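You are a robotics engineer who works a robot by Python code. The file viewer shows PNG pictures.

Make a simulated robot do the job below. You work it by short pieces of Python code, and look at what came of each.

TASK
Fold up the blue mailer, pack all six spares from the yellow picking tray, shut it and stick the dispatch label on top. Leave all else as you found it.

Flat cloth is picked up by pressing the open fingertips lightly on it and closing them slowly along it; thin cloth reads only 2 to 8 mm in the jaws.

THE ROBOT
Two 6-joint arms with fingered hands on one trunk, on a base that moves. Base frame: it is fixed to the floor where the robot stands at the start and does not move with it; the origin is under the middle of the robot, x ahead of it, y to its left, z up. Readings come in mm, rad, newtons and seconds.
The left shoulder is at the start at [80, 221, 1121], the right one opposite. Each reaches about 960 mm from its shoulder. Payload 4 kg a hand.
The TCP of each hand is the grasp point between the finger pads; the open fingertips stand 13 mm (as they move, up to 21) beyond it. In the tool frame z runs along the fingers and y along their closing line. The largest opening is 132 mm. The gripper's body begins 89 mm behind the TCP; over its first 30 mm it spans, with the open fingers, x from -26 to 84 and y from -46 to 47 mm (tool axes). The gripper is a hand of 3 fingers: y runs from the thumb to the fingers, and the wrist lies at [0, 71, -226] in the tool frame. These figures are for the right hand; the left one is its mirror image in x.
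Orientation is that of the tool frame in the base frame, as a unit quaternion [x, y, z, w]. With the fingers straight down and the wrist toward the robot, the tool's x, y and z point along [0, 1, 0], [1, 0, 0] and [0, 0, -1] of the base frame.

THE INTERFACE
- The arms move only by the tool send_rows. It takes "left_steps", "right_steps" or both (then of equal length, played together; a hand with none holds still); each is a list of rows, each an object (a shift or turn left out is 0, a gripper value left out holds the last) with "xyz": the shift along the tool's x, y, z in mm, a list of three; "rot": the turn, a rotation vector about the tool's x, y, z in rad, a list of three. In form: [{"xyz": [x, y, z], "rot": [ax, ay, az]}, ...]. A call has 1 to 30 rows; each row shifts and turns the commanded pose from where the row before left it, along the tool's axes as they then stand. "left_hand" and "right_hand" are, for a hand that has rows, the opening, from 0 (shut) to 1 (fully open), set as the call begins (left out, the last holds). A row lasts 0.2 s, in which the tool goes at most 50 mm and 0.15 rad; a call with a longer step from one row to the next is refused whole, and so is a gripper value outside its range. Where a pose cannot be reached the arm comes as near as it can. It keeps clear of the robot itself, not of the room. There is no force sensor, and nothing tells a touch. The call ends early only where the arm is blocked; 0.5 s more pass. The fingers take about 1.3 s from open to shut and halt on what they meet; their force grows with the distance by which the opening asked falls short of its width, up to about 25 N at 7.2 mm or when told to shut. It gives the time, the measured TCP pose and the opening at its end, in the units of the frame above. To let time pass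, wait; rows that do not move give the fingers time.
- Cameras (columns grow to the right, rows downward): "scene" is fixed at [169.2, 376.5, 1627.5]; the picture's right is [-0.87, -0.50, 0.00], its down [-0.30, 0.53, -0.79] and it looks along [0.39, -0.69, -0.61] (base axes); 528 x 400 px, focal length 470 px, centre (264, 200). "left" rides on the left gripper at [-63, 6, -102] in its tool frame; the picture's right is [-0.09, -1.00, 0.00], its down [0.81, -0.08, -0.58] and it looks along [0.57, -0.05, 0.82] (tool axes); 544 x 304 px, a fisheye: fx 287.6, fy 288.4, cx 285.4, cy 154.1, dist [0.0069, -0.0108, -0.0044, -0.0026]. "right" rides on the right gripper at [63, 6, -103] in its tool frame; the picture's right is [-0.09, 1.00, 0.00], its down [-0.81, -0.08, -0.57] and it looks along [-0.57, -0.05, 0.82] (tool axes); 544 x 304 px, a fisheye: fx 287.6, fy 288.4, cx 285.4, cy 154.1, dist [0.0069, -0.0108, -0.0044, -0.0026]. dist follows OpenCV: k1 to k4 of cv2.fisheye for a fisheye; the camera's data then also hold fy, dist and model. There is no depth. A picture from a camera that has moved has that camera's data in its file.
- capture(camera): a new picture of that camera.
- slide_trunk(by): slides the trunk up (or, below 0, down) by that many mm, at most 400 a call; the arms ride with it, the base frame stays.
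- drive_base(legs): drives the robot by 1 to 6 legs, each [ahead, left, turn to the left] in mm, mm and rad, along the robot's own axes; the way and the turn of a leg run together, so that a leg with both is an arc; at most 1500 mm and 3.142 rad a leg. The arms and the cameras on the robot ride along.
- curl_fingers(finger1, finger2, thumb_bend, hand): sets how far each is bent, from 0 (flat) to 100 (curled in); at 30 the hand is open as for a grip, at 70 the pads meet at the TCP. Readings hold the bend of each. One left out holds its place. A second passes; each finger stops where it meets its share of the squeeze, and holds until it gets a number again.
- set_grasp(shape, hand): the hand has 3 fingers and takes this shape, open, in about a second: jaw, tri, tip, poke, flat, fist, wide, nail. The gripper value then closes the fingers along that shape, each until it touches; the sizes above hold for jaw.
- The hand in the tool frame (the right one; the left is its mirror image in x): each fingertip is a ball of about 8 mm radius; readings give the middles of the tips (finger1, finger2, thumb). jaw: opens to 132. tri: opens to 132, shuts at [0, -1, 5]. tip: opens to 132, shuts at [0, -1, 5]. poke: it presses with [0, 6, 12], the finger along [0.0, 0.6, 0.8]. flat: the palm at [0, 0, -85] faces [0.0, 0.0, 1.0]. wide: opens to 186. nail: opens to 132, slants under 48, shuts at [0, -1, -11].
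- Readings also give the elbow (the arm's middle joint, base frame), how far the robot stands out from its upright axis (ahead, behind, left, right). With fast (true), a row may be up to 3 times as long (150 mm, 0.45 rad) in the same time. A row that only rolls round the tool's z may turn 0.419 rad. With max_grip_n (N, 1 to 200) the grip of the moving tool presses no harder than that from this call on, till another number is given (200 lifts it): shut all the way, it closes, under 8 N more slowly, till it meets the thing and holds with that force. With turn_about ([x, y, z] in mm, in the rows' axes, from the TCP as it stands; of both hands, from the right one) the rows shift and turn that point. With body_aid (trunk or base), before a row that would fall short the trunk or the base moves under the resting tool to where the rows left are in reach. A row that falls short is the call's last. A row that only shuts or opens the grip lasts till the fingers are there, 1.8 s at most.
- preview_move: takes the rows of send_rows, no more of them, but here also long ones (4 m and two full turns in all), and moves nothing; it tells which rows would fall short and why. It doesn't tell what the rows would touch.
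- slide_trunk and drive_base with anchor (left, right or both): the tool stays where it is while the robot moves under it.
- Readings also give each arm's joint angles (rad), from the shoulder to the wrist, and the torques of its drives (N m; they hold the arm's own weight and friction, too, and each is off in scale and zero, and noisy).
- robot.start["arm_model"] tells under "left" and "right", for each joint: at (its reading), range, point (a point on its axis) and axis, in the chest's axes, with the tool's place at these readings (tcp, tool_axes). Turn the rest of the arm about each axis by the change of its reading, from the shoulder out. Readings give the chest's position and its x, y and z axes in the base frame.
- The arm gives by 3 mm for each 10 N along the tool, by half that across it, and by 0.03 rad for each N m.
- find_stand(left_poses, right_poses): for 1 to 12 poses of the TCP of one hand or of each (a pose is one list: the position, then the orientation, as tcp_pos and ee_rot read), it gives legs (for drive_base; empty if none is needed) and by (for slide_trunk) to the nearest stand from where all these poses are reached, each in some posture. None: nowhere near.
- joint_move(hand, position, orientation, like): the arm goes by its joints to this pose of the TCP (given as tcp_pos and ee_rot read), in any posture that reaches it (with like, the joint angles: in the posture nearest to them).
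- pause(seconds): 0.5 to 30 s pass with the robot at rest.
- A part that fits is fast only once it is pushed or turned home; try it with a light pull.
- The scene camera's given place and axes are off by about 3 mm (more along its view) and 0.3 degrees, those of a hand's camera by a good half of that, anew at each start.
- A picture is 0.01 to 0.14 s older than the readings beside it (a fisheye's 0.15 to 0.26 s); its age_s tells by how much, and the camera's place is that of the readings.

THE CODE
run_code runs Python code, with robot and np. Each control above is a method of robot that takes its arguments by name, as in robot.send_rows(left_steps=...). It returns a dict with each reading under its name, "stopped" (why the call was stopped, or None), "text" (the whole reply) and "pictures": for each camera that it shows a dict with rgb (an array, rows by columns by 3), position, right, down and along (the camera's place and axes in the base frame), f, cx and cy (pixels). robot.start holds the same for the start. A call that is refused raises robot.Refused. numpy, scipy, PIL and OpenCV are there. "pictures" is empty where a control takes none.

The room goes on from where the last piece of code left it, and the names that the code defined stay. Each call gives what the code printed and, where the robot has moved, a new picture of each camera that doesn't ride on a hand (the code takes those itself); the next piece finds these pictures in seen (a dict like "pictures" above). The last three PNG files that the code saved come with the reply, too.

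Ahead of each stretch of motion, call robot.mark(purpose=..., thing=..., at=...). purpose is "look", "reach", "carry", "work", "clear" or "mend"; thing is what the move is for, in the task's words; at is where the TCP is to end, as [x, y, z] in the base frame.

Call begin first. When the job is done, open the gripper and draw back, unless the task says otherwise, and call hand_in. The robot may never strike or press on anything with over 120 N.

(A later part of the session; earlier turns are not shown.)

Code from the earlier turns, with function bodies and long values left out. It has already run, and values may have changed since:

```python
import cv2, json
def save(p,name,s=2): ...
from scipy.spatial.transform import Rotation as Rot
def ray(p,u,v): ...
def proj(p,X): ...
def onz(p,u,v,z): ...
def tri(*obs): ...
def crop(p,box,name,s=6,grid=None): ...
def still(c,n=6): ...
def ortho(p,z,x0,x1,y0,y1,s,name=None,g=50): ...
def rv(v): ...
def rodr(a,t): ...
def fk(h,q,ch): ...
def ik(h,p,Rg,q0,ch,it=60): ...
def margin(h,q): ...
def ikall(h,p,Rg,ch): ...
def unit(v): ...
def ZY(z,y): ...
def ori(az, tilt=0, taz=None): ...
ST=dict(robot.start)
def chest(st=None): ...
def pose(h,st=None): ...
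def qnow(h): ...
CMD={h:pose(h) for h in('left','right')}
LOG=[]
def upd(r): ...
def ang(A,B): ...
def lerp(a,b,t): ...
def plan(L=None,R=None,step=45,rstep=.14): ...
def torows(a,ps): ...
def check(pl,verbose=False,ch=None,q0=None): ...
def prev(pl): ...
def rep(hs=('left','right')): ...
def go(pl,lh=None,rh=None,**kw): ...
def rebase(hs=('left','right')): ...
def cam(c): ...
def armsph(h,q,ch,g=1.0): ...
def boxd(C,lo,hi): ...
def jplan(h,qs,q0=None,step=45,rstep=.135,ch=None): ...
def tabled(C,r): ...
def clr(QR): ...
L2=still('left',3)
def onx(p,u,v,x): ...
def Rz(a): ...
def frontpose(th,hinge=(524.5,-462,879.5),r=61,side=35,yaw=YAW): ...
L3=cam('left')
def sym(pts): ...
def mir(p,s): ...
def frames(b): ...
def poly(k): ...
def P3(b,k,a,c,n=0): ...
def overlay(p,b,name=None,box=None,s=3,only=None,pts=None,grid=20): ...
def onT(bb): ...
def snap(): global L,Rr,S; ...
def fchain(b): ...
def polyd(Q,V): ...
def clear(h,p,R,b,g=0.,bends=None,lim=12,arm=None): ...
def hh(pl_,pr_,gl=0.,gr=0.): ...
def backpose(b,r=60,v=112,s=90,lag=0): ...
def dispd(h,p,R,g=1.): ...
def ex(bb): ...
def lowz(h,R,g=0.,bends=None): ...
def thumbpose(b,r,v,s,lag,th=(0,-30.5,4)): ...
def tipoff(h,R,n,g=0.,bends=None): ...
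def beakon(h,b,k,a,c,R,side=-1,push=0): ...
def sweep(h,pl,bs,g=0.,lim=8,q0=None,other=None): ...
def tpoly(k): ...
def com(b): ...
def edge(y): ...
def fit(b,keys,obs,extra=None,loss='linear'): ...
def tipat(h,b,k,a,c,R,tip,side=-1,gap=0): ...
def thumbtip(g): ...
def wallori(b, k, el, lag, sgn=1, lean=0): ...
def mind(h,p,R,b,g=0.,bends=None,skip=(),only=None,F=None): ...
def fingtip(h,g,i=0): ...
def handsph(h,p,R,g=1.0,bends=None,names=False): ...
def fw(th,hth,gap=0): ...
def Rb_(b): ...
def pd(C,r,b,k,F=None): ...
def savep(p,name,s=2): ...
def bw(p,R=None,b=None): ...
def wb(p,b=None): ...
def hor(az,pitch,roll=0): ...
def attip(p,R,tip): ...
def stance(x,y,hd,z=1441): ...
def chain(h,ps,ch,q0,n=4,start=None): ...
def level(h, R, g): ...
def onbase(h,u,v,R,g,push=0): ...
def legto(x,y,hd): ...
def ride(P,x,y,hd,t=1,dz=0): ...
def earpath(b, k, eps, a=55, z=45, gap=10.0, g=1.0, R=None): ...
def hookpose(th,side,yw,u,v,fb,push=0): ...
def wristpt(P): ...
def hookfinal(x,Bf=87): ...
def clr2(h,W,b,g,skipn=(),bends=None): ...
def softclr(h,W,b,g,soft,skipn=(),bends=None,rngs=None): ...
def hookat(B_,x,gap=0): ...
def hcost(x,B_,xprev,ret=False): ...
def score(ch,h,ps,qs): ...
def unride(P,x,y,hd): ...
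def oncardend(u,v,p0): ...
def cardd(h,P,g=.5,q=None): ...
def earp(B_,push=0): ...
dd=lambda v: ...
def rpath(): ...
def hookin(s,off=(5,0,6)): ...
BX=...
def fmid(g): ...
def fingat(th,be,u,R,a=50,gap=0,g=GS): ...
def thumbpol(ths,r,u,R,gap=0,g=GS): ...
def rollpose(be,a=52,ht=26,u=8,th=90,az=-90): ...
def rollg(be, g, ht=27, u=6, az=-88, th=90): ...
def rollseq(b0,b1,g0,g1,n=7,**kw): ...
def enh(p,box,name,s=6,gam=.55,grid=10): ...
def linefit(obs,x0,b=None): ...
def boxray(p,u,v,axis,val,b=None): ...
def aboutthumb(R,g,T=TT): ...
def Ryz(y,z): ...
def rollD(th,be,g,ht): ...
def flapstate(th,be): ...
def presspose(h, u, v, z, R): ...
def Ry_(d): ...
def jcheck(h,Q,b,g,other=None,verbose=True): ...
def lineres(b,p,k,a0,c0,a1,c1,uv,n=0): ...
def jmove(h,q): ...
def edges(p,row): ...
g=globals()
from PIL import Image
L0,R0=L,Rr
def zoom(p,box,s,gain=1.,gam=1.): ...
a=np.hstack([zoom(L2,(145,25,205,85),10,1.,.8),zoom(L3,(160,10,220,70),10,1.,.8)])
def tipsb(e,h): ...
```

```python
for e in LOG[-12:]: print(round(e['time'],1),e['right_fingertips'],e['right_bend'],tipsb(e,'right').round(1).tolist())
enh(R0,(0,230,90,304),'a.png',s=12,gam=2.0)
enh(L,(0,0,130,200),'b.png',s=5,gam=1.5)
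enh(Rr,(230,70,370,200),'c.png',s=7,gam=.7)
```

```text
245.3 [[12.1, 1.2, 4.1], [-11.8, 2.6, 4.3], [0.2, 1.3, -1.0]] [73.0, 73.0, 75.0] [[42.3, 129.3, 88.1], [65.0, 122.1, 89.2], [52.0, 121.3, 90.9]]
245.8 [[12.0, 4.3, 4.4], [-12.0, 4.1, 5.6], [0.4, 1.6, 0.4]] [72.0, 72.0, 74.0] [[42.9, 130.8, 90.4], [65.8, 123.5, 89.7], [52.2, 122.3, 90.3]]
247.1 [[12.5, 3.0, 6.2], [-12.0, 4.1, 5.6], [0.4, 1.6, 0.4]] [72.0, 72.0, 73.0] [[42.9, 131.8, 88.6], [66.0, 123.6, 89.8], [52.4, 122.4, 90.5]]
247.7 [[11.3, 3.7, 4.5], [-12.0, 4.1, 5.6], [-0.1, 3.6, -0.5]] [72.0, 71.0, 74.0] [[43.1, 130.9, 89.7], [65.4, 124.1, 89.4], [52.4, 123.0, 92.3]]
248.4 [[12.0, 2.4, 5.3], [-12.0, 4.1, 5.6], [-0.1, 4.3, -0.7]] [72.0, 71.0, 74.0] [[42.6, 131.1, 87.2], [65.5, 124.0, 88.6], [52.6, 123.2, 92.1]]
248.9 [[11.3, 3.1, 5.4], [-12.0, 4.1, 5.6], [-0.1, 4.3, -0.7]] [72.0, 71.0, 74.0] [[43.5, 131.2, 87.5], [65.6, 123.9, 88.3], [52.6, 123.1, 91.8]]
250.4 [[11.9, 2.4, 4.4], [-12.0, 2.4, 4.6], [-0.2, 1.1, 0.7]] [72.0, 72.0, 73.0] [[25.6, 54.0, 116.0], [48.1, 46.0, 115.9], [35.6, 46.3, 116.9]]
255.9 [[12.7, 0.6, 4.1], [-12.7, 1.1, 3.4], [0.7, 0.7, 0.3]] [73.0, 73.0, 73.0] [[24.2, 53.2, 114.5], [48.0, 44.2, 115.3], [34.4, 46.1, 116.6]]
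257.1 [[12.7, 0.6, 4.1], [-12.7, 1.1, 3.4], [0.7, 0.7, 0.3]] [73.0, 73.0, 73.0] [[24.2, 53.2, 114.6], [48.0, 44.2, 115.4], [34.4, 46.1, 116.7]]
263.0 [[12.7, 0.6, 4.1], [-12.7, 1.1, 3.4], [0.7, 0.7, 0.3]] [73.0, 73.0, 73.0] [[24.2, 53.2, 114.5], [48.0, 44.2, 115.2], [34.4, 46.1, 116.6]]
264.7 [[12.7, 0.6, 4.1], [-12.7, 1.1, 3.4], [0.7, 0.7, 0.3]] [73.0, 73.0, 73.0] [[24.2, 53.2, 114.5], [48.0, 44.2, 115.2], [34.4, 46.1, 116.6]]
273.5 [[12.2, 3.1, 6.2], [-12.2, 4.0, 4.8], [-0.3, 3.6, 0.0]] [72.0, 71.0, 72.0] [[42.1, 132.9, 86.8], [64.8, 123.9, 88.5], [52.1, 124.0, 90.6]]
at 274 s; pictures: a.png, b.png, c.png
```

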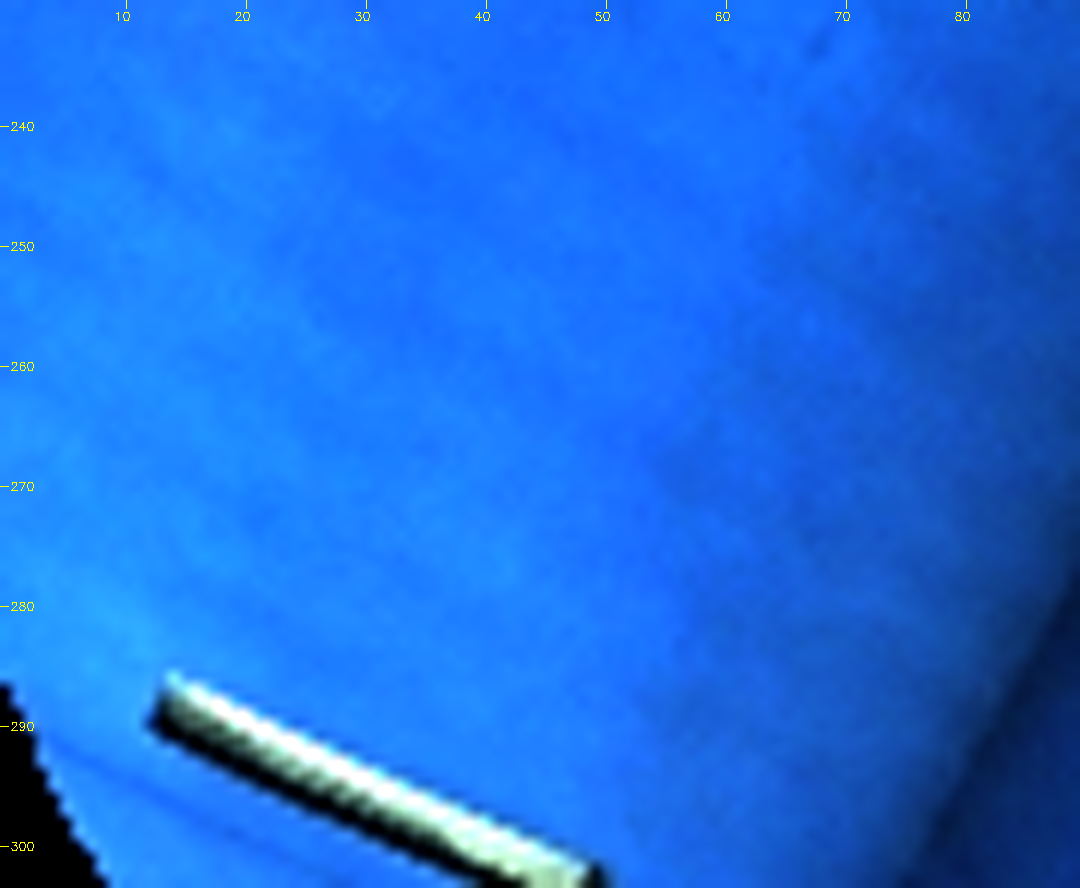

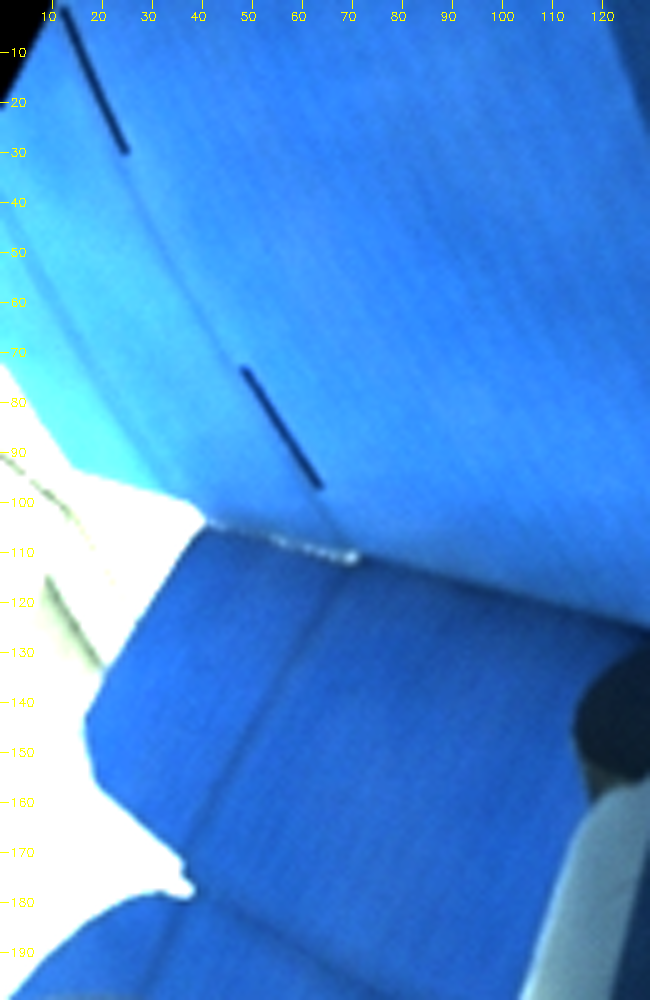

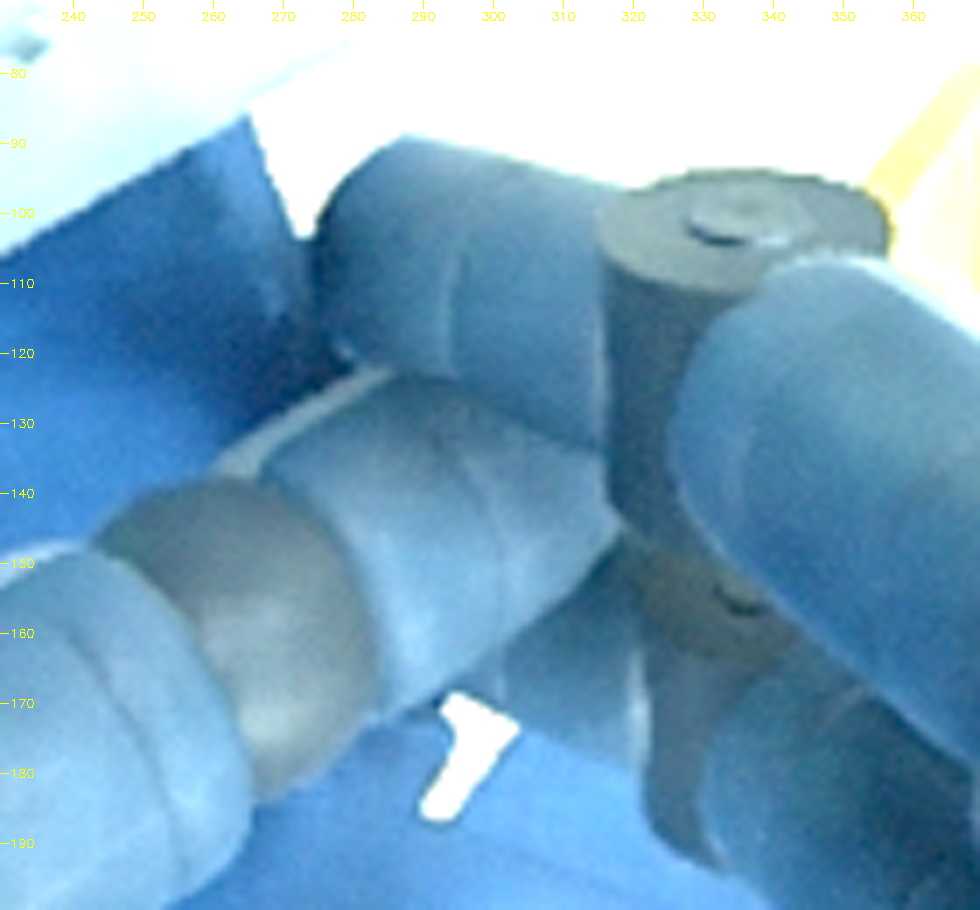

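```python
print(boxray(R0,10,293.3,2,1.2),boxray(R0,20,299,2,1.2))
cur=wb(CMD['right'][0]);print(cur)
def pressgap(p,R):
    C,r,N=handsph('right',np.array(p,float),R,0.,None,True)
    # dense thumb
    o={}
    for nm,(v,z) in dict(inner=(121.8,84.),outer=(129.,80.8)).items():
        for pre in('f1','f2','th'):
            m=[i for i,n in enumerate(N) if n.startswith(pre)];Cc=C[m];rr=r[m]
            t=np.linspace(0,len(m)-1,120);Cd=np.stack([np.interp(t,np.arange(len(m)),Cc[:,k]) for k in range(3)],1);rd=np.interp(t,np.arange(len(m)),rr)
            d=np.hypot(Cd[:,1]-v,Cd[:,2]-z)-rd;o[nm[0]+pre]=round(float(d.min()),1)
    return o
for az,pit,p in [(70,33,[51.6,123.3,87.6]),(70,33,[51.6,123.3,94.6]),(70,33,[54,138,96]),(70,25,[54,134,99]),(65,25,[56,134,99]),(65,25,[56,136,99]),(60,25,[58,136,99])]:
    R_=hor(az,pit);W=bw(p,R_)
    print(az,pit,p,pressgap(p,R_),hh(pose('left'),W,0.08,0.),clear('right',*W,dict(BX,B=82),0.,lim=10),ik('right',*W,qnow('right'),chest())[0].round(2))
```

```text
[  28.6 -121.6    1.2] [  37.8 -122.2    1.2]
[ 51.56 123.3   78.62]
70 33 [51.6, 123.3, 87.6] {'if1': 1.0, 'if2': -4.5, 'ith': -7.9, 'of1': -1.2, 'of2': 1.7, 'oth': -1.9} (15, 'f2m', 'thm') ['BL:thtip -4o', 'OL:thtip -4i', 'SL:thd -7o', 'IL:thd -7o'] [-0.26  0.21  1.39  0.25 -1.45 -1.02]
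70 33 [51.6, 123.3, 94.6] {'if1': 5.4, 'if2': 2.5, 'ith': -1.3, 'of1': 5.7, 'of2': 7.4, 'oth': 4.1} (17, 'f2m', 'thm') ['BL:thd 3i', 'OL:thtip 3i', 'SL:thd -1o', 'IL:thd -1o'] [-0.26  0.21  1.42  0.25 -1.47 -1.01]
70 33 [54, 138, 96] {'if1': 17.9, 'if2': 11.0, 'ith': -4.6, 'of1': 13.9, 'of2': 8.9, 'oth': 0.7} (14, 'f2m', 'thp') ['BL:thd -0o', 'OL:thd -0i', 'SL:thm -4o', 'IL:thm -4o'] [-0.29  0.22  1.4   0.25 -1.46 -0.98]
70 25 [54, 134, 99] {'if1': 16.4, 'if2': 10.7, 'ith': -2.9, 'of1': 14.0, 'of2': 10.9, 'oth': 3.2} (15, 'f2m', 'thm') ['BL:thd 1i', 'OL:thd 2i', 'SL:thm -3o', 'IL:thm -3o'] [-0.24  0.19  1.39  0.38 -1.36 -1.07]
65 25 [56, 134, 99] {'if1': 17.1, 'if2': 10.1, 'ith': -3.2, 'of1': 14.4, 'of2': 10.7, 'oth': 3.0} (12, 'f2m', 'thp') ['BL:thd 1i', 'OL:thd 2i', 'SL:thm -3o', 'IL:thm -3o'] [-0.26  0.16  1.43  0.36 -1.33 -0.96]
65 25 [56, 136, 99] {'if1': 18.7, 'if2': 11.3, 'ith': -4.1, 'of1': 15.6, 'of2': 11.1, 'oth': 2.1} (11, 'f2m', 'thp') ['BL:thm 0i', 'OL:thd 1i', 'SL:thm -4o', 'IL:thm -4o'] [-0.26  0.16  1.43  0.35 -1.33 -0.96]
60 25 [58, 136, 99] {'if1': 19.4, 'if2': 10.7, 'ith': -4.5, 'of1': 16.1, 'of2': 10.8, 'oth': 1.8} (8, 'f2m', 'thp') ['BL:thm -0i', 'OL:thd 1i', 'SL:thm -4o', 'IL:thm -4o'] [-0.29  0.13  1.46  0.32 -1.3  -0.85]
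at 274 s; pictures: none, as the robot has not moved
```

```python
Rq=hor(70,25)
pl=plan(R=[bw([52,124,99],hor(70,30)),bw([54,134,104],Rq),bw([54,134,82],Rq),bw([54,134,82],Rq)],step=[12,12,6,6])
robot.mark(purpose='work',thing='left wall top of the blue mailer',at=[float(x) for x in pl['right'][-1][0]])
r=go(pl);print(r['text'][:300])
snap()
print([edges(L,r_) for r_ in (20,60,100)]);rep();print(tipsb(LOG[-1],'right').round(1),ST['right_fingertips'],wb(pose('right')[0]))
a=np.hstack([L0['rgb'][0:304,90:350],L['rgb'][0:304,90:350]]);Image.fromarray((np.clip(a/110.,0,1)**.7*255).astype(np.uint8)).resize((1300,760),Image.BICUBIC).save('a.png')
Image.fromarray(Rr['rgb']).resize((1088,608),Image.LANCZOS).save('r.png')
```

```text
right tcp [ 618.4 -282.7  972.6] dev [-0.2 -1.5  7.8] rotdev [0.002, 0.0, -0.0] grip 0.1 q [-0.24  0.18  1.37  0.38 -1.34 -1.08]
time: 275.8
left_tcp_pos: [575.9, -297.0, 915.0]
left_ee_rot: [0.972, 0.081, 0.185, 0.122]
left_grip_width: 10.4
left_shape: jaw
left_bend: [68.0, 68.0, 68.0]
left_fingertips: [[-11.6, 11.9, 4.1], [12.7, 12.2, 4.4], [0.1, -12.3, 4.4]]
left_joint angles: [-0.469, 0.068, 0.0, 1.536, -0.525, -1.529, -0
[(131, 191, 317), (145, 202, 315), (147, 212, 311)]
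left tcp [ 575.9 -297.   915. ] dev [-1.6  0.8 -0.8] rotdev [-0.003, 0.002, -0.002] grip 10.4 q [-0.47  0.07  1.54 -0.53 -1.53 -0.97]
right tcp [ 618.4 -282.7  972.6] dev [-0.2 -1.5  7.8] rotdev [0.002, 0.0, -0.0] grip 0.1 q [-0.24  0.18  1.37  0.38 -1.34 -1.08]
[[ 44.6 141.8  91. ]
 [ 67.  134.   91.4]
 [ 54.1 134.4  94.5]] [[11.5, 3.5, 4.6], [-12.2, 4.0, 4.8], [0.0, 5.1, -0.2]] [ 53.45 132.54  89.8 ]
at 278 s; pictures: scene, a.png, r.png
```

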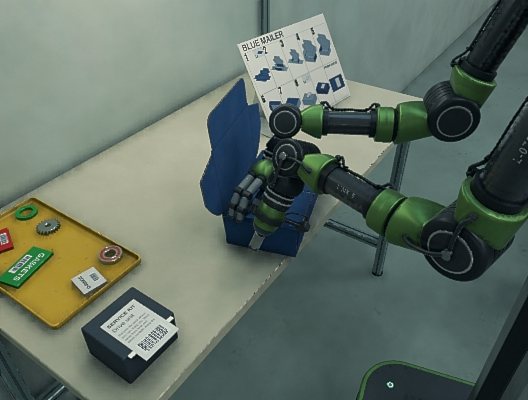

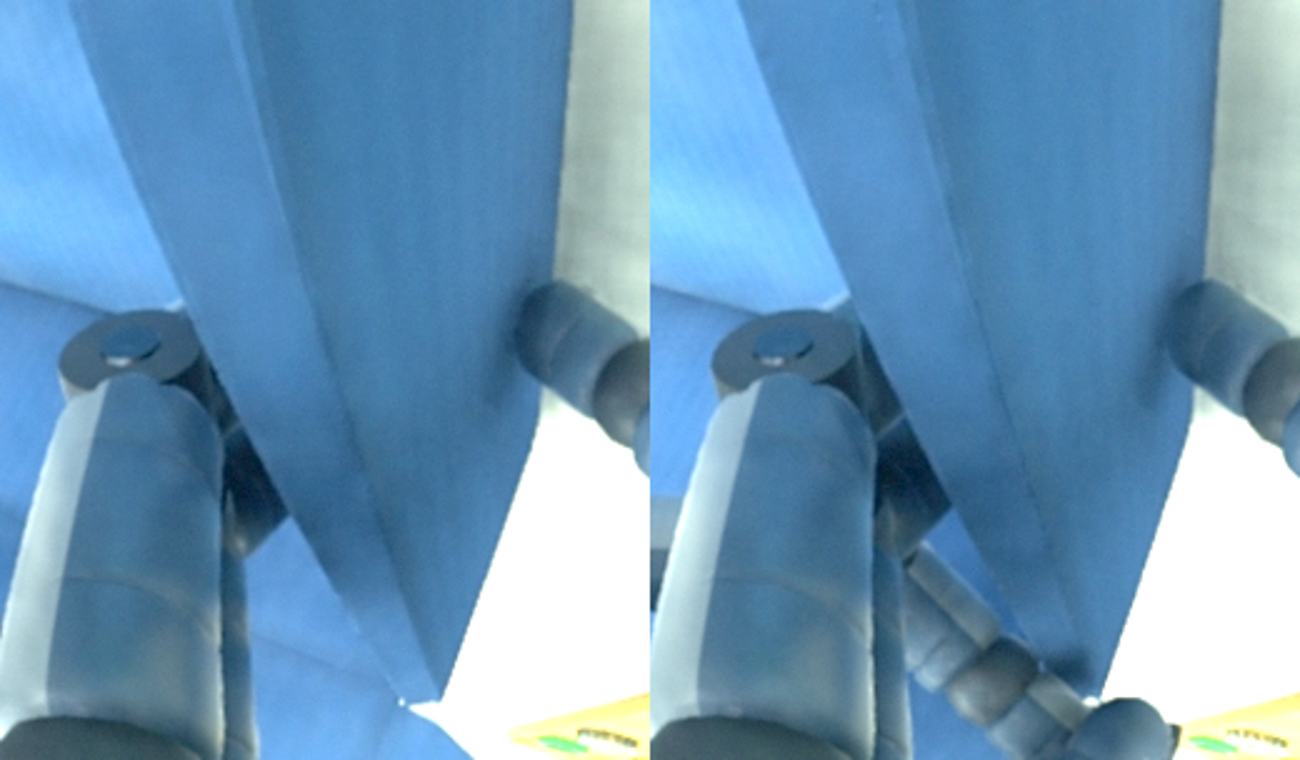

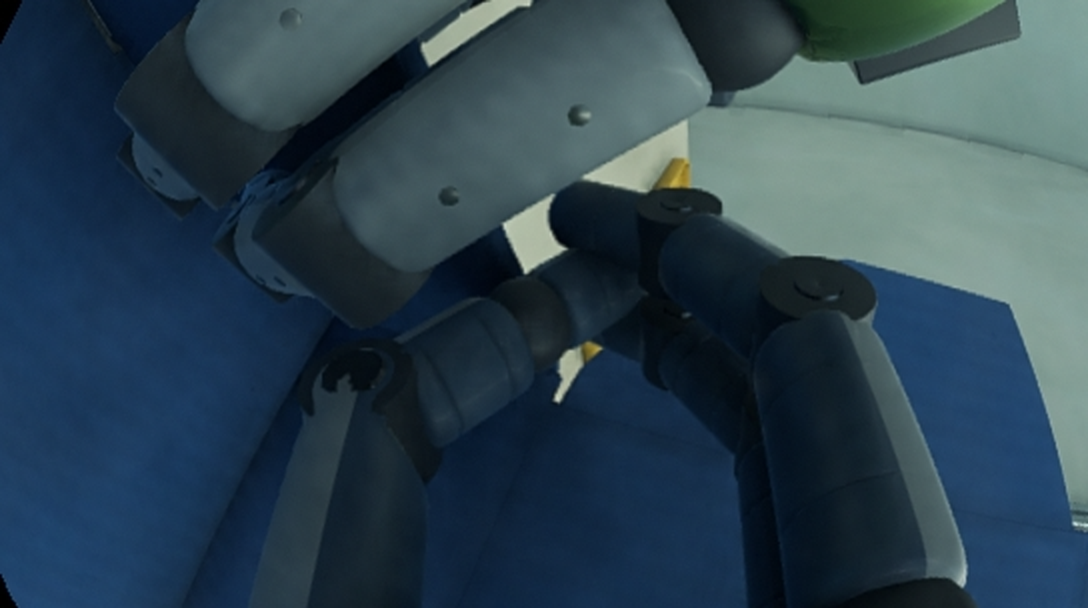

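```python
Ra,La_=Rr,L
pl=plan(R=[bw([54,134,75],Rq),bw([54,134,75],Rq)],step=4)
r=go(pl);print([l for l in r['text'].split('\n') if not l.startswith(('left_','right_'))])
snap()
print([edges(L,r_) for r_ in (20,60,100)]);rep();print(tipsb(LOG[-1],'right').round(1),ST['right_fingertips'],wb(pose('right')[0]))
a=np.hstack([La_['rgb'][0:304,90:350],L['rgb'][0:304,90:350]]);Image.fromarray((np.clip(a/110.,0,1)**.7*255).astype(np.uint8)).resize((1300,760),Image.BICUBIC).save('a.png')
Image.fromarray(np.hstack([zoom(Ra,(30,0,80,50),12,2.5,.8),zoom(Rr,(30,0,80,50),12,2.5,.8)])).save('r.png')
```

```text
right tcp [ 619.9 -282.   967.5] dev [ 1.3 -0.8  9.7] rotdev [0.002, -0.001, 0.001] grip 0.1 q [-0.24  0.19  1.35  0.39 -1.32 -1.09]
['time: 281.6', "right joints allow a turn about the tool's z of: [4.363, -1.396]", 'trunk travel left (down, up): [-789.0, 51.0]', 'robot x, y, heading: [68.0, -426.3, 0.162]', 'stands out: [591.0, 290.0, 316.0, 308.0]', 'chest position: [67.3, -427.5, 1535.7]', 'chest axes: [[0.9866, 0.163, 0.0004], [-0.163, 0.9866, 0.0005], [-0.0003, -0.0005, 1.0]]']
[(143, 199, 314), (102, 208, 312), (124, 173, 310)]
left tcp [ 575.8 -297.1  915.3] dev [-1.7  0.7 -0.5] rotdev [-0.003, 0.002, -0.002] grip 9.6 q [-0.47  0.07  1.53 -0.53 -1.53 -0.97]
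right tcp [ 619.9 -282.   967.5] dev [ 1.3 -0.8  9.7] rotdev [0.002, -0.001, 0.001] grip 0.1 q [-0.24  0.19  1.35  0.39 -1.32 -1.09]
[[ 45.6 143.8  86.8]
 [ 68.6 134.4  87. ]
 [ 55.4 132.9  93.6]] [[12.6, 4.9, 5.5], [-12.2, 4.6, 4.5], [-0.3, 8.1, -3.6]] [ 55.06 132.9   84.7 ]
at 283 s; pictures: scene, a.png, r.png
```

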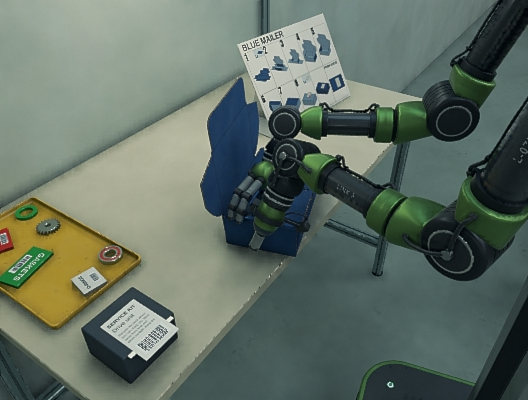

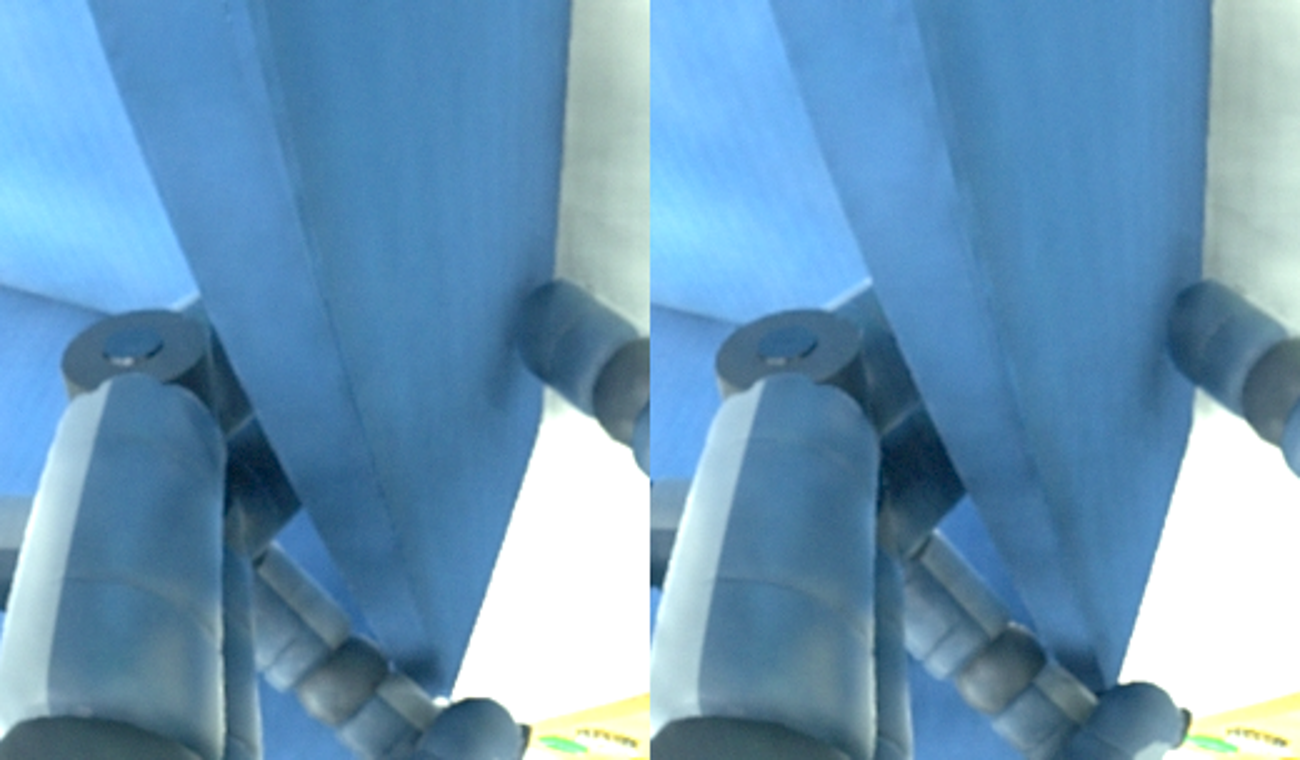

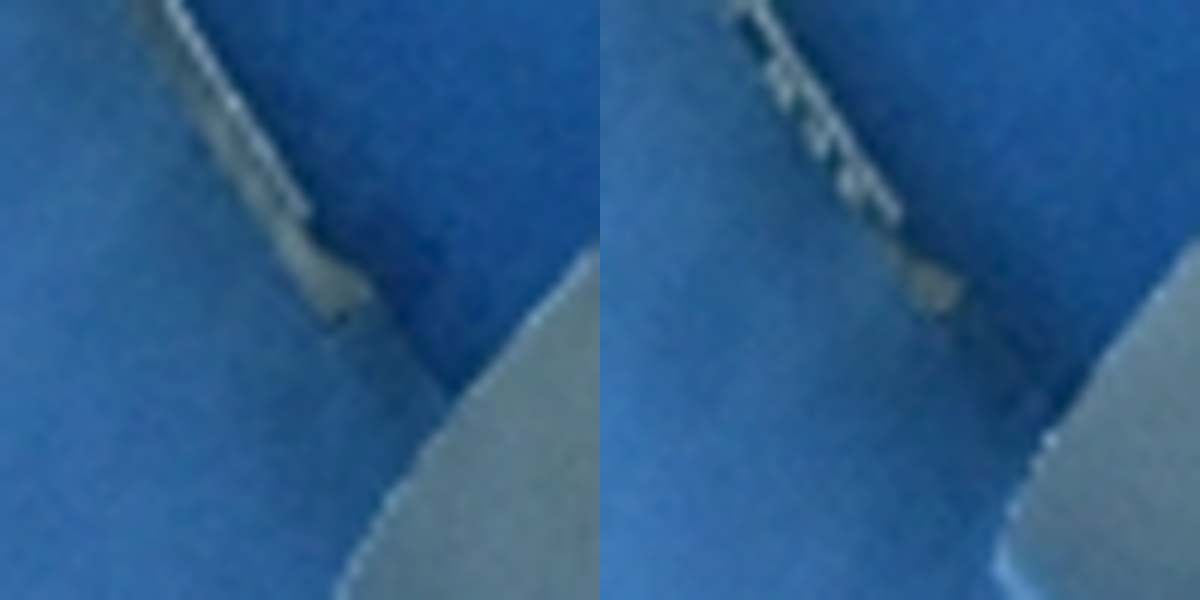

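```python
Ra,La_=Rr,L
robot.mark(purpose='work',thing='left wall of the blue mailer',at=[float(x) for x in CMD['left'][0]])
r=go({'left':[CMD['left']]},lh=0.22);print([l for l in r['text'].split('\n') if not l.startswith(('left_','right_'))])
snap()
print([edges(L,r_) for r_ in (20,60,100)]);rep();print(tipsb(LOG[-1],'left').round(1),ST['right_fingertips'],wb(pose('right')[0]))
a=np.hstack([La_['rgb'][0:304,90:350],L['rgb'][0:304,90:350]]);Image.fromarray((np.clip(a/110.,0,1)**.7*255).astype(np.uint8)).resize((1300,760),Image.BICUBIC).save('a.png')
Image.fromarray(np.hstack([zoom(Ra,(30,0,80,50),12,2.5,.8),zoom(Rr,(30,0,80,50),12,2.5,.8)])).save('r.png')
```

```text
left tcp [ 578.  -298.1  916.3] dev [ 0.5 -0.3  0.5] rotdev [-0.005, 0.002, -0.002] grip 29.9 q [-0.47  0.07  1.53 -0.52 -1.53 -0.97]
['time: 285.3', "left joints allow a turn about the tool's z of: [1.571, -4.189]", 'trunk travel left (down, up): [-789.0, 51.0]', 'robot x, y, heading: [68.0, -426.3, 0.162]', 'stands out: [592.0, 290.0, 316.0, 308.0]', 'chest position: [67.7, -427.6, 1535.6]', 'chest axes: [[0.9866, 0.163, 0.0002], [-0.163, 0.9866, 0.0006], [-0.0001, -0.0006, 1.0]]']
[(147, 195, 315), (105, 210, 313), (147, 166, 311)]
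left tcp [ 578.  -298.1  916.3] dev [ 0.5 -0.3  0.5] rotdev [-0.005, 0.002, -0.002] grip 29.9 q [-0.47  0.07  1.53 -0.52 -1.53 -0.97]
right tcp [ 618.6 -282.5  966.2] dev [-0.  -1.3  8.4] rotdev [0.005, -0.003, 0.0] grip 0.1 q [-0.24  0.19  1.34  0.39 -1.32 -1.09]
[[ -1.1 103.4  30.6]
 [ 21.2 104.1  39.5]
 [ 14.2 147.2  23.2]] [[12.2, -1.4, 3.1], [-10.6, 3.0, 4.0], [-0.4, 9.1, -4.6]] [ 53.69 132.69  83.4 ]
at 285 s; pictures: scene, a.png, r.png
```

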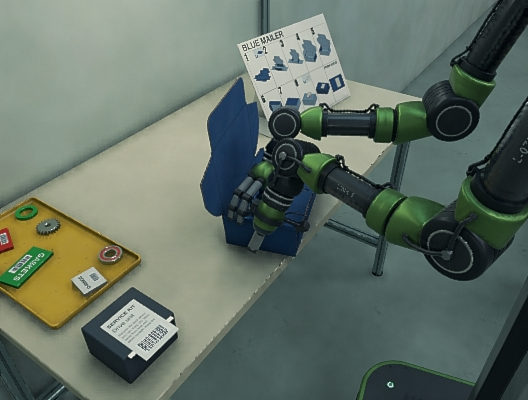

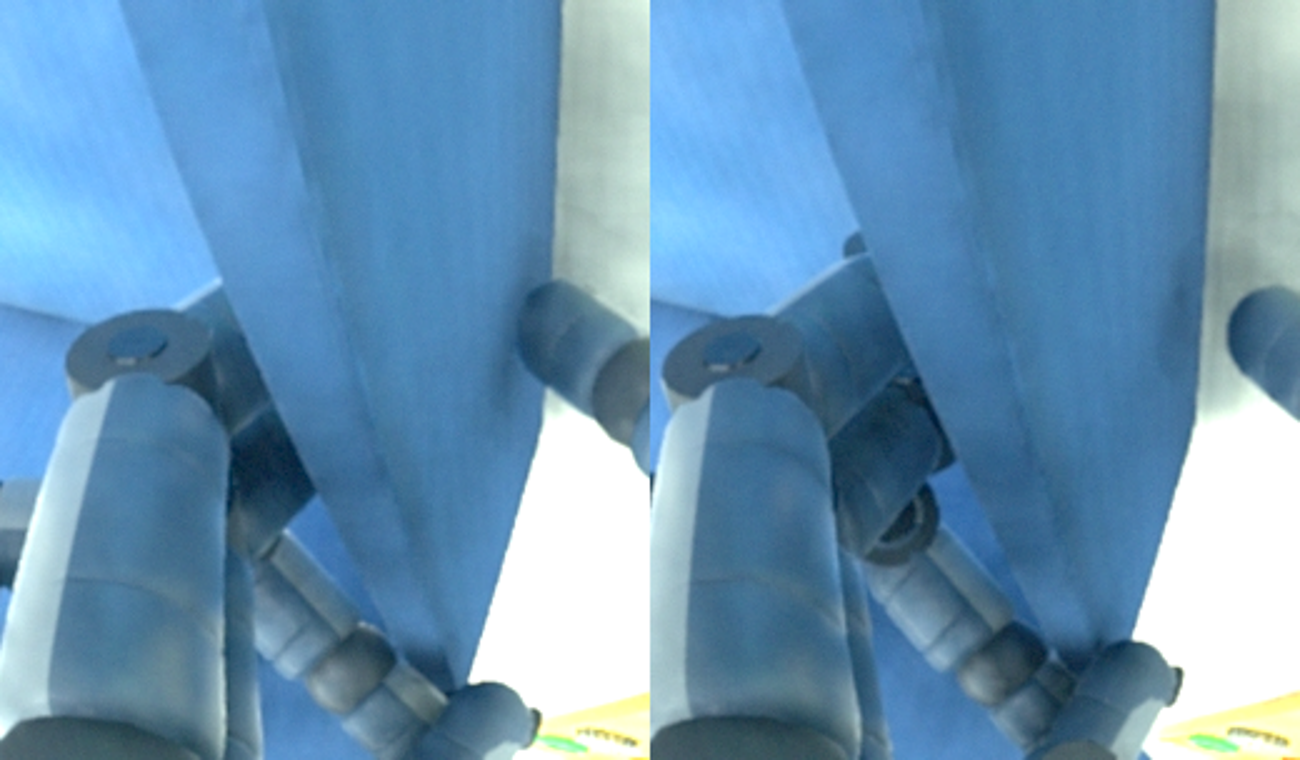

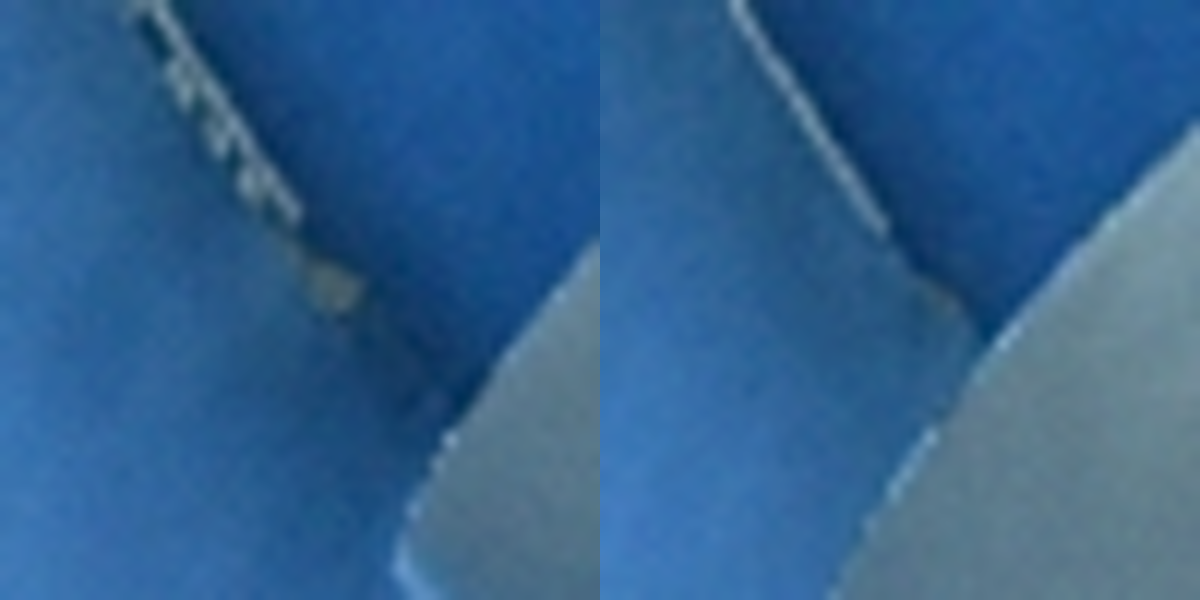

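```python
Ra,La_=Rr,L
pl=plan(R=[bw([54,134,108],Rq),bw([42,80,118],hor(70,30))],step=[17,35])
robot.mark(purpose='clear',thing='left wall top of the blue mailer',at=[float(x) for x in pl['right'][-1][0]])
r=go(pl);print([l for l in r['text'].split('\n') if not l.startswith(('left_','right_'))])
snap()
print([edges(L,r_) for r_ in (20,60,100)]);rep()
a=np.hstack([La_['rgb'][0:304,90:350],L['rgb'][0:304,90:350]]);Image.fromarray((np.clip(a/110.,0,1)**.7*255).astype(np.uint8)).resize((1300,760),Image.BICUBIC).save('a.png')
Image.fromarray(zoom(Rr,(0,0,544,304),2,1.8,.8)).save('r.png')
```

```text
right tcp [ 620.  -338.3 1000.4] dev [ 1.6 -1.8 -0.4] rotdev [-0.006, -0.001, -0.003] grip 0.1 q [-0.15  0.14  1.56  0.31 -1.54 -1.1 ]
['time: 286.8', "right joints allow a turn about the tool's z of: [4.363, -1.571]", 'trunk travel left (down, up): [-789.0, 51.0]', 'robot x, y, heading: [68.0, -426.3, 0.162]', 'stands out: [583.0, 290.0, 317.0, 303.0]', 'chest position: [71.1, -425.7, 1536.1]', 'chest axes: [[0.9866, 0.163, -0.0023], [-0.163, 0.9866, 0.0001], [0.0023, 0.0002, 1.0]]']
[(133, 185, 315), (148, 195, 313), (105, 165, 311)]
left tcp [ 577.2 -297.8  914.6] dev [-0.3  0.  -1.2] rotdev [-0.005, 0.002, -0.002] grip 29.9 q [-0.47  0.07  1.54 -0.52 -1.53 -0.97]
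right tcp [ 620.  -338.3 1000.4] dev [ 1.6 -1.8 -0.4] rotdev [-0.006, -0.001, -0.003] grip 0.1 q [-0.15  0.14  1.56  0.31 -1.54 -1.1 ]
at 289 s; pictures: scene, a.png, r.png
```

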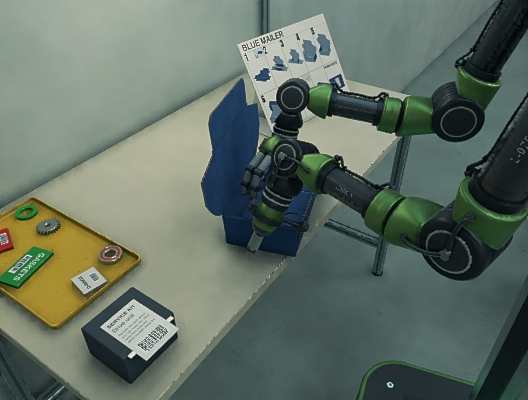

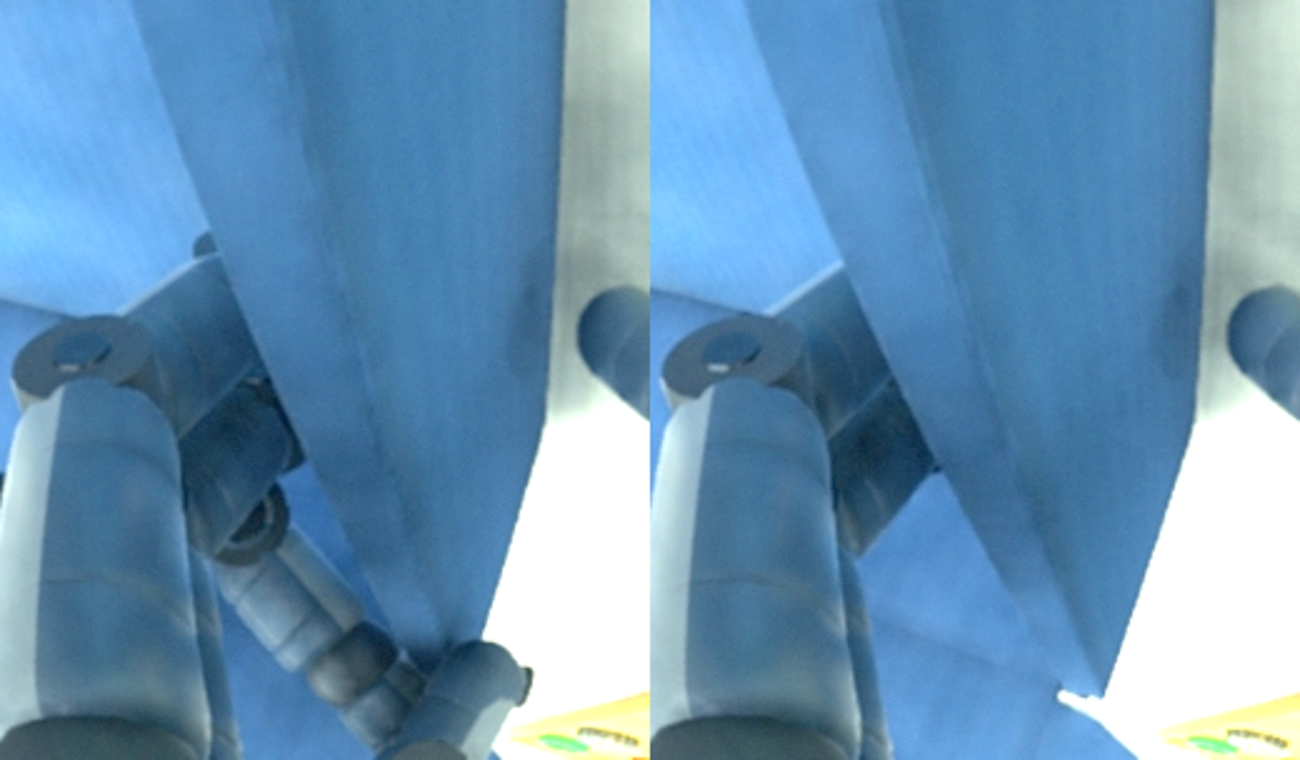

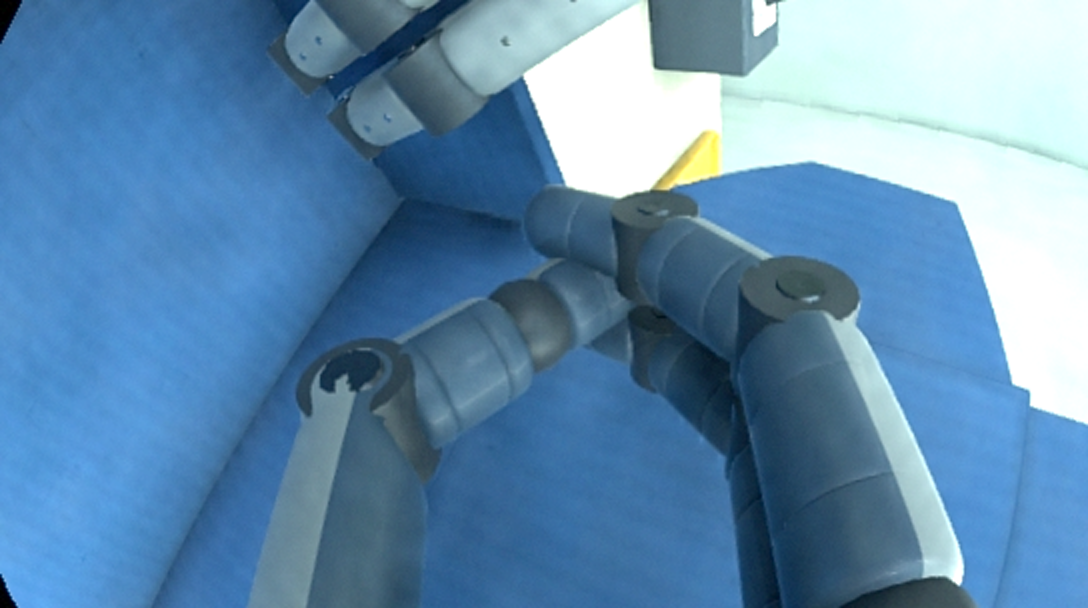

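```python
print(boxray(Rr,200.5,99,2,1.2))
def desc(e,h):
    p=np.array(e[h+'_tcp_pos']);R=Rot.from_quat(e[h+'_ee_rot']).as_matrix();Rb=frames(BX)['base'][1].T@R;z=Rb[:,2];y=Rb[:,1]
    return '%s z%s y%s w%.0f'%(wb(p).round(),z.round(2),y.round(2),e[h+'_grip_width'])
for e in LOG:
    if 118<e['time']<230: print(round(e['time']),np.round(e['robot x, y, heading'],2).tolist(),round(e['chest position'][2]),'L',desc(e,'left'),'R',desc(e,'right'))
BX.update(SL=88,IL=92)
overlay(S,BX,'a.png',box=(180,60,370,280),s=5)
overlay(Rr,BX,'b.png',s=2)
overlay(L,BX,'c.png',s=2)
```

```text
[ 83.2 121.6   1.2]
120 [68.0, -426.3, 0.16] 1536 L [-193.  182.   45.] z[-0.   -0.01 -1.  ] y[-1.  0.  0.] w132 R [ -4. -37.  25.] z[-0.13  0.53 -0.84] y[-0.99 -0.16  0.05] w104
121 [68.0, -426.2, 0.16] 1536 L [-194.  183.   44.] z[ 0.   -0.01 -1.  ] y[-1.  0. -0.] w132 R [ -1. -37.  16.] z[-0.13  0.53 -0.84] y[-0.99 -0.16  0.05] w104
124 [68.0, -426.3, 0.16] 1536 L [-118.   95.   57.] z[ 0. -0. -1.] y[-1.  0. -0.] w132 R [ -0. -36.  17.] z[-0.13  0.53 -0.84] y[-0.99 -0.16  0.05] w105
125 [68.0, -426.3, 0.16] 1537 L [-83.  79.  54.] z[ 0. -0. -1.] y[-1.  0. -0.] w109 R [ -0. -36.  17.] z[-0.13  0.53 -0.84] y[-0.99 -0.17  0.05] w106
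134 [68.0, -426.3, 0.16] 1537 L [-83.  79.  52.] z[ 0. -0. -1.] y[-1.  0. -0.] w27 R [  0. -36.  17.] z[-0.13  0.53 -0.84] y[-0.99 -0.16  0.05] w105
141 [68.0, -426.3, 0.16] 1536 L [ 94. 132.  77.] z[ 0.37 -0.04 -0.93] y[-0.07 -1.    0.01] w47 R [  0. -36.  17.] z[-0.13  0.53 -0.84] y[-0.99 -0.16  0.05] w105
142 [68.0, -426.3, 0.16] 1536 L [ 92. 133.  76.] z[ 0.37 -0.04 -0.93] y[-0.07 -1.    0.01] w19 R [  0. -36.  17.] z[-0.13  0.53 -0.84] y[-0.99 -0.16  0.05] w105
144 [68.0, -426.3, 0.16] 1535 L [ 35. 133.  59.] z[ 0.38 -0.04 -0.92] y[-0.08 -1.    0.02] w3 R [ -1. -37.  16.] z[-0.13  0.53 -0.84] y[-0.98 -0.17  0.05] w105
145 [68.0, -426.3, 0.16] 1535 L [ 35. 133.  58.] z[ 0.38 -0.04 -0.92] y[-0.08 -1.    0.02] w3 R [ -1. -37.  16.] z[-0.13  0.53 -0.84] y[-0.98 -0.17  0.05] w105
146 [67.9, -426.3, 0.16] 1535 L [ 21. 130.  42.] z[ 0.38 -0.04 -0.92] y[-0.08 -1.    0.01] w3 R [ -1. -37.  16.] z[-0.13  0.53 -0.84] y[-0.98 -0.17  0.05] w105
146 [68.0, -426.3, 0.16] 1535 L [ 21. 130.  42.] z[ 0.38 -0.04 -0.92] y[-0.08 -1.    0.01] w3 R [ -1. -37.  16.] z[-0.13  0.53 -0.84] y[-0.98 -0.17  0.05] w105
149 [68.0, -426.3, 0.16] 1536 L [ 22. 130.  41.] z[ 0.38 -0.04 -0.92] y[-0.08 -1.    0.01] w2 R [  71. -216.   80.] z[ 0.25  0.86 -0.45] y[-0.9   0.03 -0.44] w64
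150 [68.0, -426.3, 0.16] 1537 L [ 22. 131.  41.] z[ 0.38 -0.04 -0.92] y[-0.08 -1.    0.01] w2 R [  57. -101.   37.] z[ 0.16  0.88 -0.45] y[-0.9  -0.05 -0.43] w64
151 [67.9, -426.3, 0.16] 1536 L [ 22. 131.  38.] z[ 0.37 -0.04 -0.93] y[-0.07 -1.    0.01] w11 R [  58. -101.   36.] z[ 0.16  0.88 -0.45] y[-0.9  -0.05 -0.43] w65
155 [68.0, -426.3, 0.16] 1536 L [-49. 272.  35.] z[ 0.17 -0.98 -0.05] y[ 0.01 -0.05  1.  ] w100 R [  59. -101.   36.] z[ 0.16  0.88 -0.45] y[-0.9  -0.05 -0.42] w63
158 [68.0, -426.3, 0.16] 1536 L [ -6. 231. 143.] z[ 0.06 -1.   -0.  ] y[ 0.01 -0.    1.  ] w99 R [  59. -101.   37.] z[ 0.16  0.88 -0.45] y[-0.9  -0.05 -0.43] w63
160 [68.0, -426.2, 0.16] 1537 L [  5. 154. 116.] z[ 0.08 -0.99  0.1 ] y[-0.01  0.1   0.99] w102 R [  59. -100.   37.] z[ 0.16  0.88 -0.45] y[-0.9  -0.05 -0.43] w64
162 [68.0, -426.3, 0.16] 1537 L [ 11. 114.  81.] z[ 0.02 -0.86 -0.51] y[ 0.01 -0.51  0.86] w100 R [  59. -100.   37.] z[ 0.16  0.88 -0.45] y[-0.9  -0.05 -0.43] w63
164 [68.0, -426.2, 0.16] 1537 L [ 12. 107.  59.] z[ 0.02 -0.5  -0.87] y[ 0.01 -0.87  0.5 ] w76 R [  59. -100.   37.] z[ 0.16  0.88 -0.45] y[-0.9  -0.05 -0.43] w64
Traceback (most recent call last):
  File "code173", line 7, in <module>
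    if 118<e['time']<230: print(round(e['time']),np.round(e['robot x, y, heading'],2).tolist(),round(e['chest position'][2]),'L',desc(e,'left'),'R',desc(e,'right'))
           ~^^^^^^^^
KeyError: 'time'
at 289 s; pictures: none, as the robot has not moved
```

```python
for e in LOG:
    if 'time' in e and 164<e['time']<230: print(round(e['time']),'L',desc(e,'left'),'R',wb(e['right_tcp_pos']).round())
BX.update(SL=88,IL=92)
overlay(S,BX,'a.png',box=(180,60,370,280),s=5)
overlay(Rr,BX,'b.png',s=2)
overlay(L,BX,'c.png',s=2)
```

```text
174 L [ 10. 118. 101.] z[ 0.02 -0.93 -0.38] y[ 0.01 -0.38  0.93] w131 R [  61. -101.   38.]
176 L [-58. 120.  48.] z[ 0.17 -0.83 -0.53] y[-0.93 -0.31  0.2 ] w131 R [  60. -101.   37.]
178 L [-59. 120.  48.] z[ 0.17 -0.83 -0.53] y[-0.93 -0.31  0.2 ] w98 R [  60. -101.   37.]
179 L [-59. 120.  48.] z[ 0.17 -0.83 -0.53] y[-0.93 -0.31  0.2 ] w97 R [  59. -102.   37.]
182 L [  9. 102.  96.] z[ 0.02 -0.84 -0.55] y[ 0.01 -0.55  0.84] w132 R [  59. -102.   37.]
185 L [ 10. 104.  56.] z[ 0.01 -0.5  -0.87] y[ 0.01 -0.87  0.5 ] w79 R [  59. -102.   37.]
186 L [ 10. 104.  56.] z[ 0.01 -0.49 -0.87] y[ 0.01 -0.87  0.49] w70 R [  61. -103.   36.]
188 L [ 10. 182. 119.] z[ 0.06 -0.99 -0.1 ] y[ 0.01 -0.1   0.99] w105 R [  61. -102.   36.]
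190 L [ 10. 176.  77.] z[ 0.08 -1.   -0.05] y[ 0.01 -0.05  1.  ] w73 R [  61. -102.   36.]
193 L [ 11. 108.  62.] z[ 0.03 -0.65 -0.76] y[ 0.03 -0.76  0.65] w74 R [  61. -102.   36.]
196 L [ 11. 112.  51.] z[ 0.02 -0.55 -0.83] y[ 0.03 -0.83  0.55] w52 R [  61. -102.   36.]
198 L [ 11. 120.  51.] z[ 0.01 -0.36 -0.93] y[ 0.01 -0.93  0.36] w48 R [  58. -101.   37.]
204 L [ 10. 124.  71.] z[ 0.02 -0.9  -0.44] y[ 0.01 -0.44  0.9 ] w66 R [  60. -102.   38.]
205 L [ 10. 124.  71.] z[ 0.01 -0.9  -0.44] y[ 0.01 -0.44  0.9 ] w115 R [  60. -102.   38.]
208 L [-32. 132.  42.] z[ 0.1  -0.85 -0.51] y[-0.95 -0.23  0.2 ] w126 R [  60. -102.   38.]
209 L [-32. 132.  41.] z[ 0.1  -0.85 -0.51] y[-0.95 -0.23  0.2 ] w96 R [  60. -102.   38.]
213 L [-32. 132.  42.] z[ 0.1  -0.85 -0.51] y[-0.95 -0.23  0.2 ] w93 R [  60. -102.   37.]
214 L [-32. 132.  42.] z[ 0.1  -0.85 -0.51] y[-0.95 -0.23  0.2 ] w114 R [  60. -102.   37.]
217 L [  9. 126.  72.] z[ 0.02 -0.91 -0.41] y[ 0.01 -0.41  0.91] w114 R [  61. -102.   36.]
218 L [  9. 126.  72.] z[ 0.02 -0.91 -0.41] y[ 0.01 -0.41  0.91] w82 R [  61. -102.   36.]
220 L [ 11. 109.  61.] z[ 0.02 -0.65 -0.76] y[ 0.03 -0.76  0.65] w76 R [  61. -102.   36.]
222 L [ 11. 112.  49.] z[ 0.02 -0.5  -0.86] y[ 0.03 -0.86  0.5 ] w50 R [  61. -102.   36.]
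224 L [ 10. 117.  43.] z[ 0.01 -0.36 -0.93] y[ 0.02 -0.93  0.36] w32 R [  61. -102.   36.]
226 L [  9. 126.  34.] z[ 0.   -0.09 -1.  ] y[ 0.   -1.    0.09] w16 R [  61. -102.   36.]
227 L [  9. 126.  35.] z[ 0.   -0.09 -1.  ] y[ 0.   -1.    0.09] w15 R [  61. -102.   36.]
229 L [  9. 127.  32.] z[ 0.    0.01 -1.  ] y[ 0.01 -1.   -0.01] w16 R [  60. -102.   36.]
229 L [  9. 127.  32.] z[ 0.    0.01 -1.  ] y[ 0.01 -1.   -0.01] w16 R [  60. -102.   36.]
at 289 s; pictures: a.png, b.png, c.png
```

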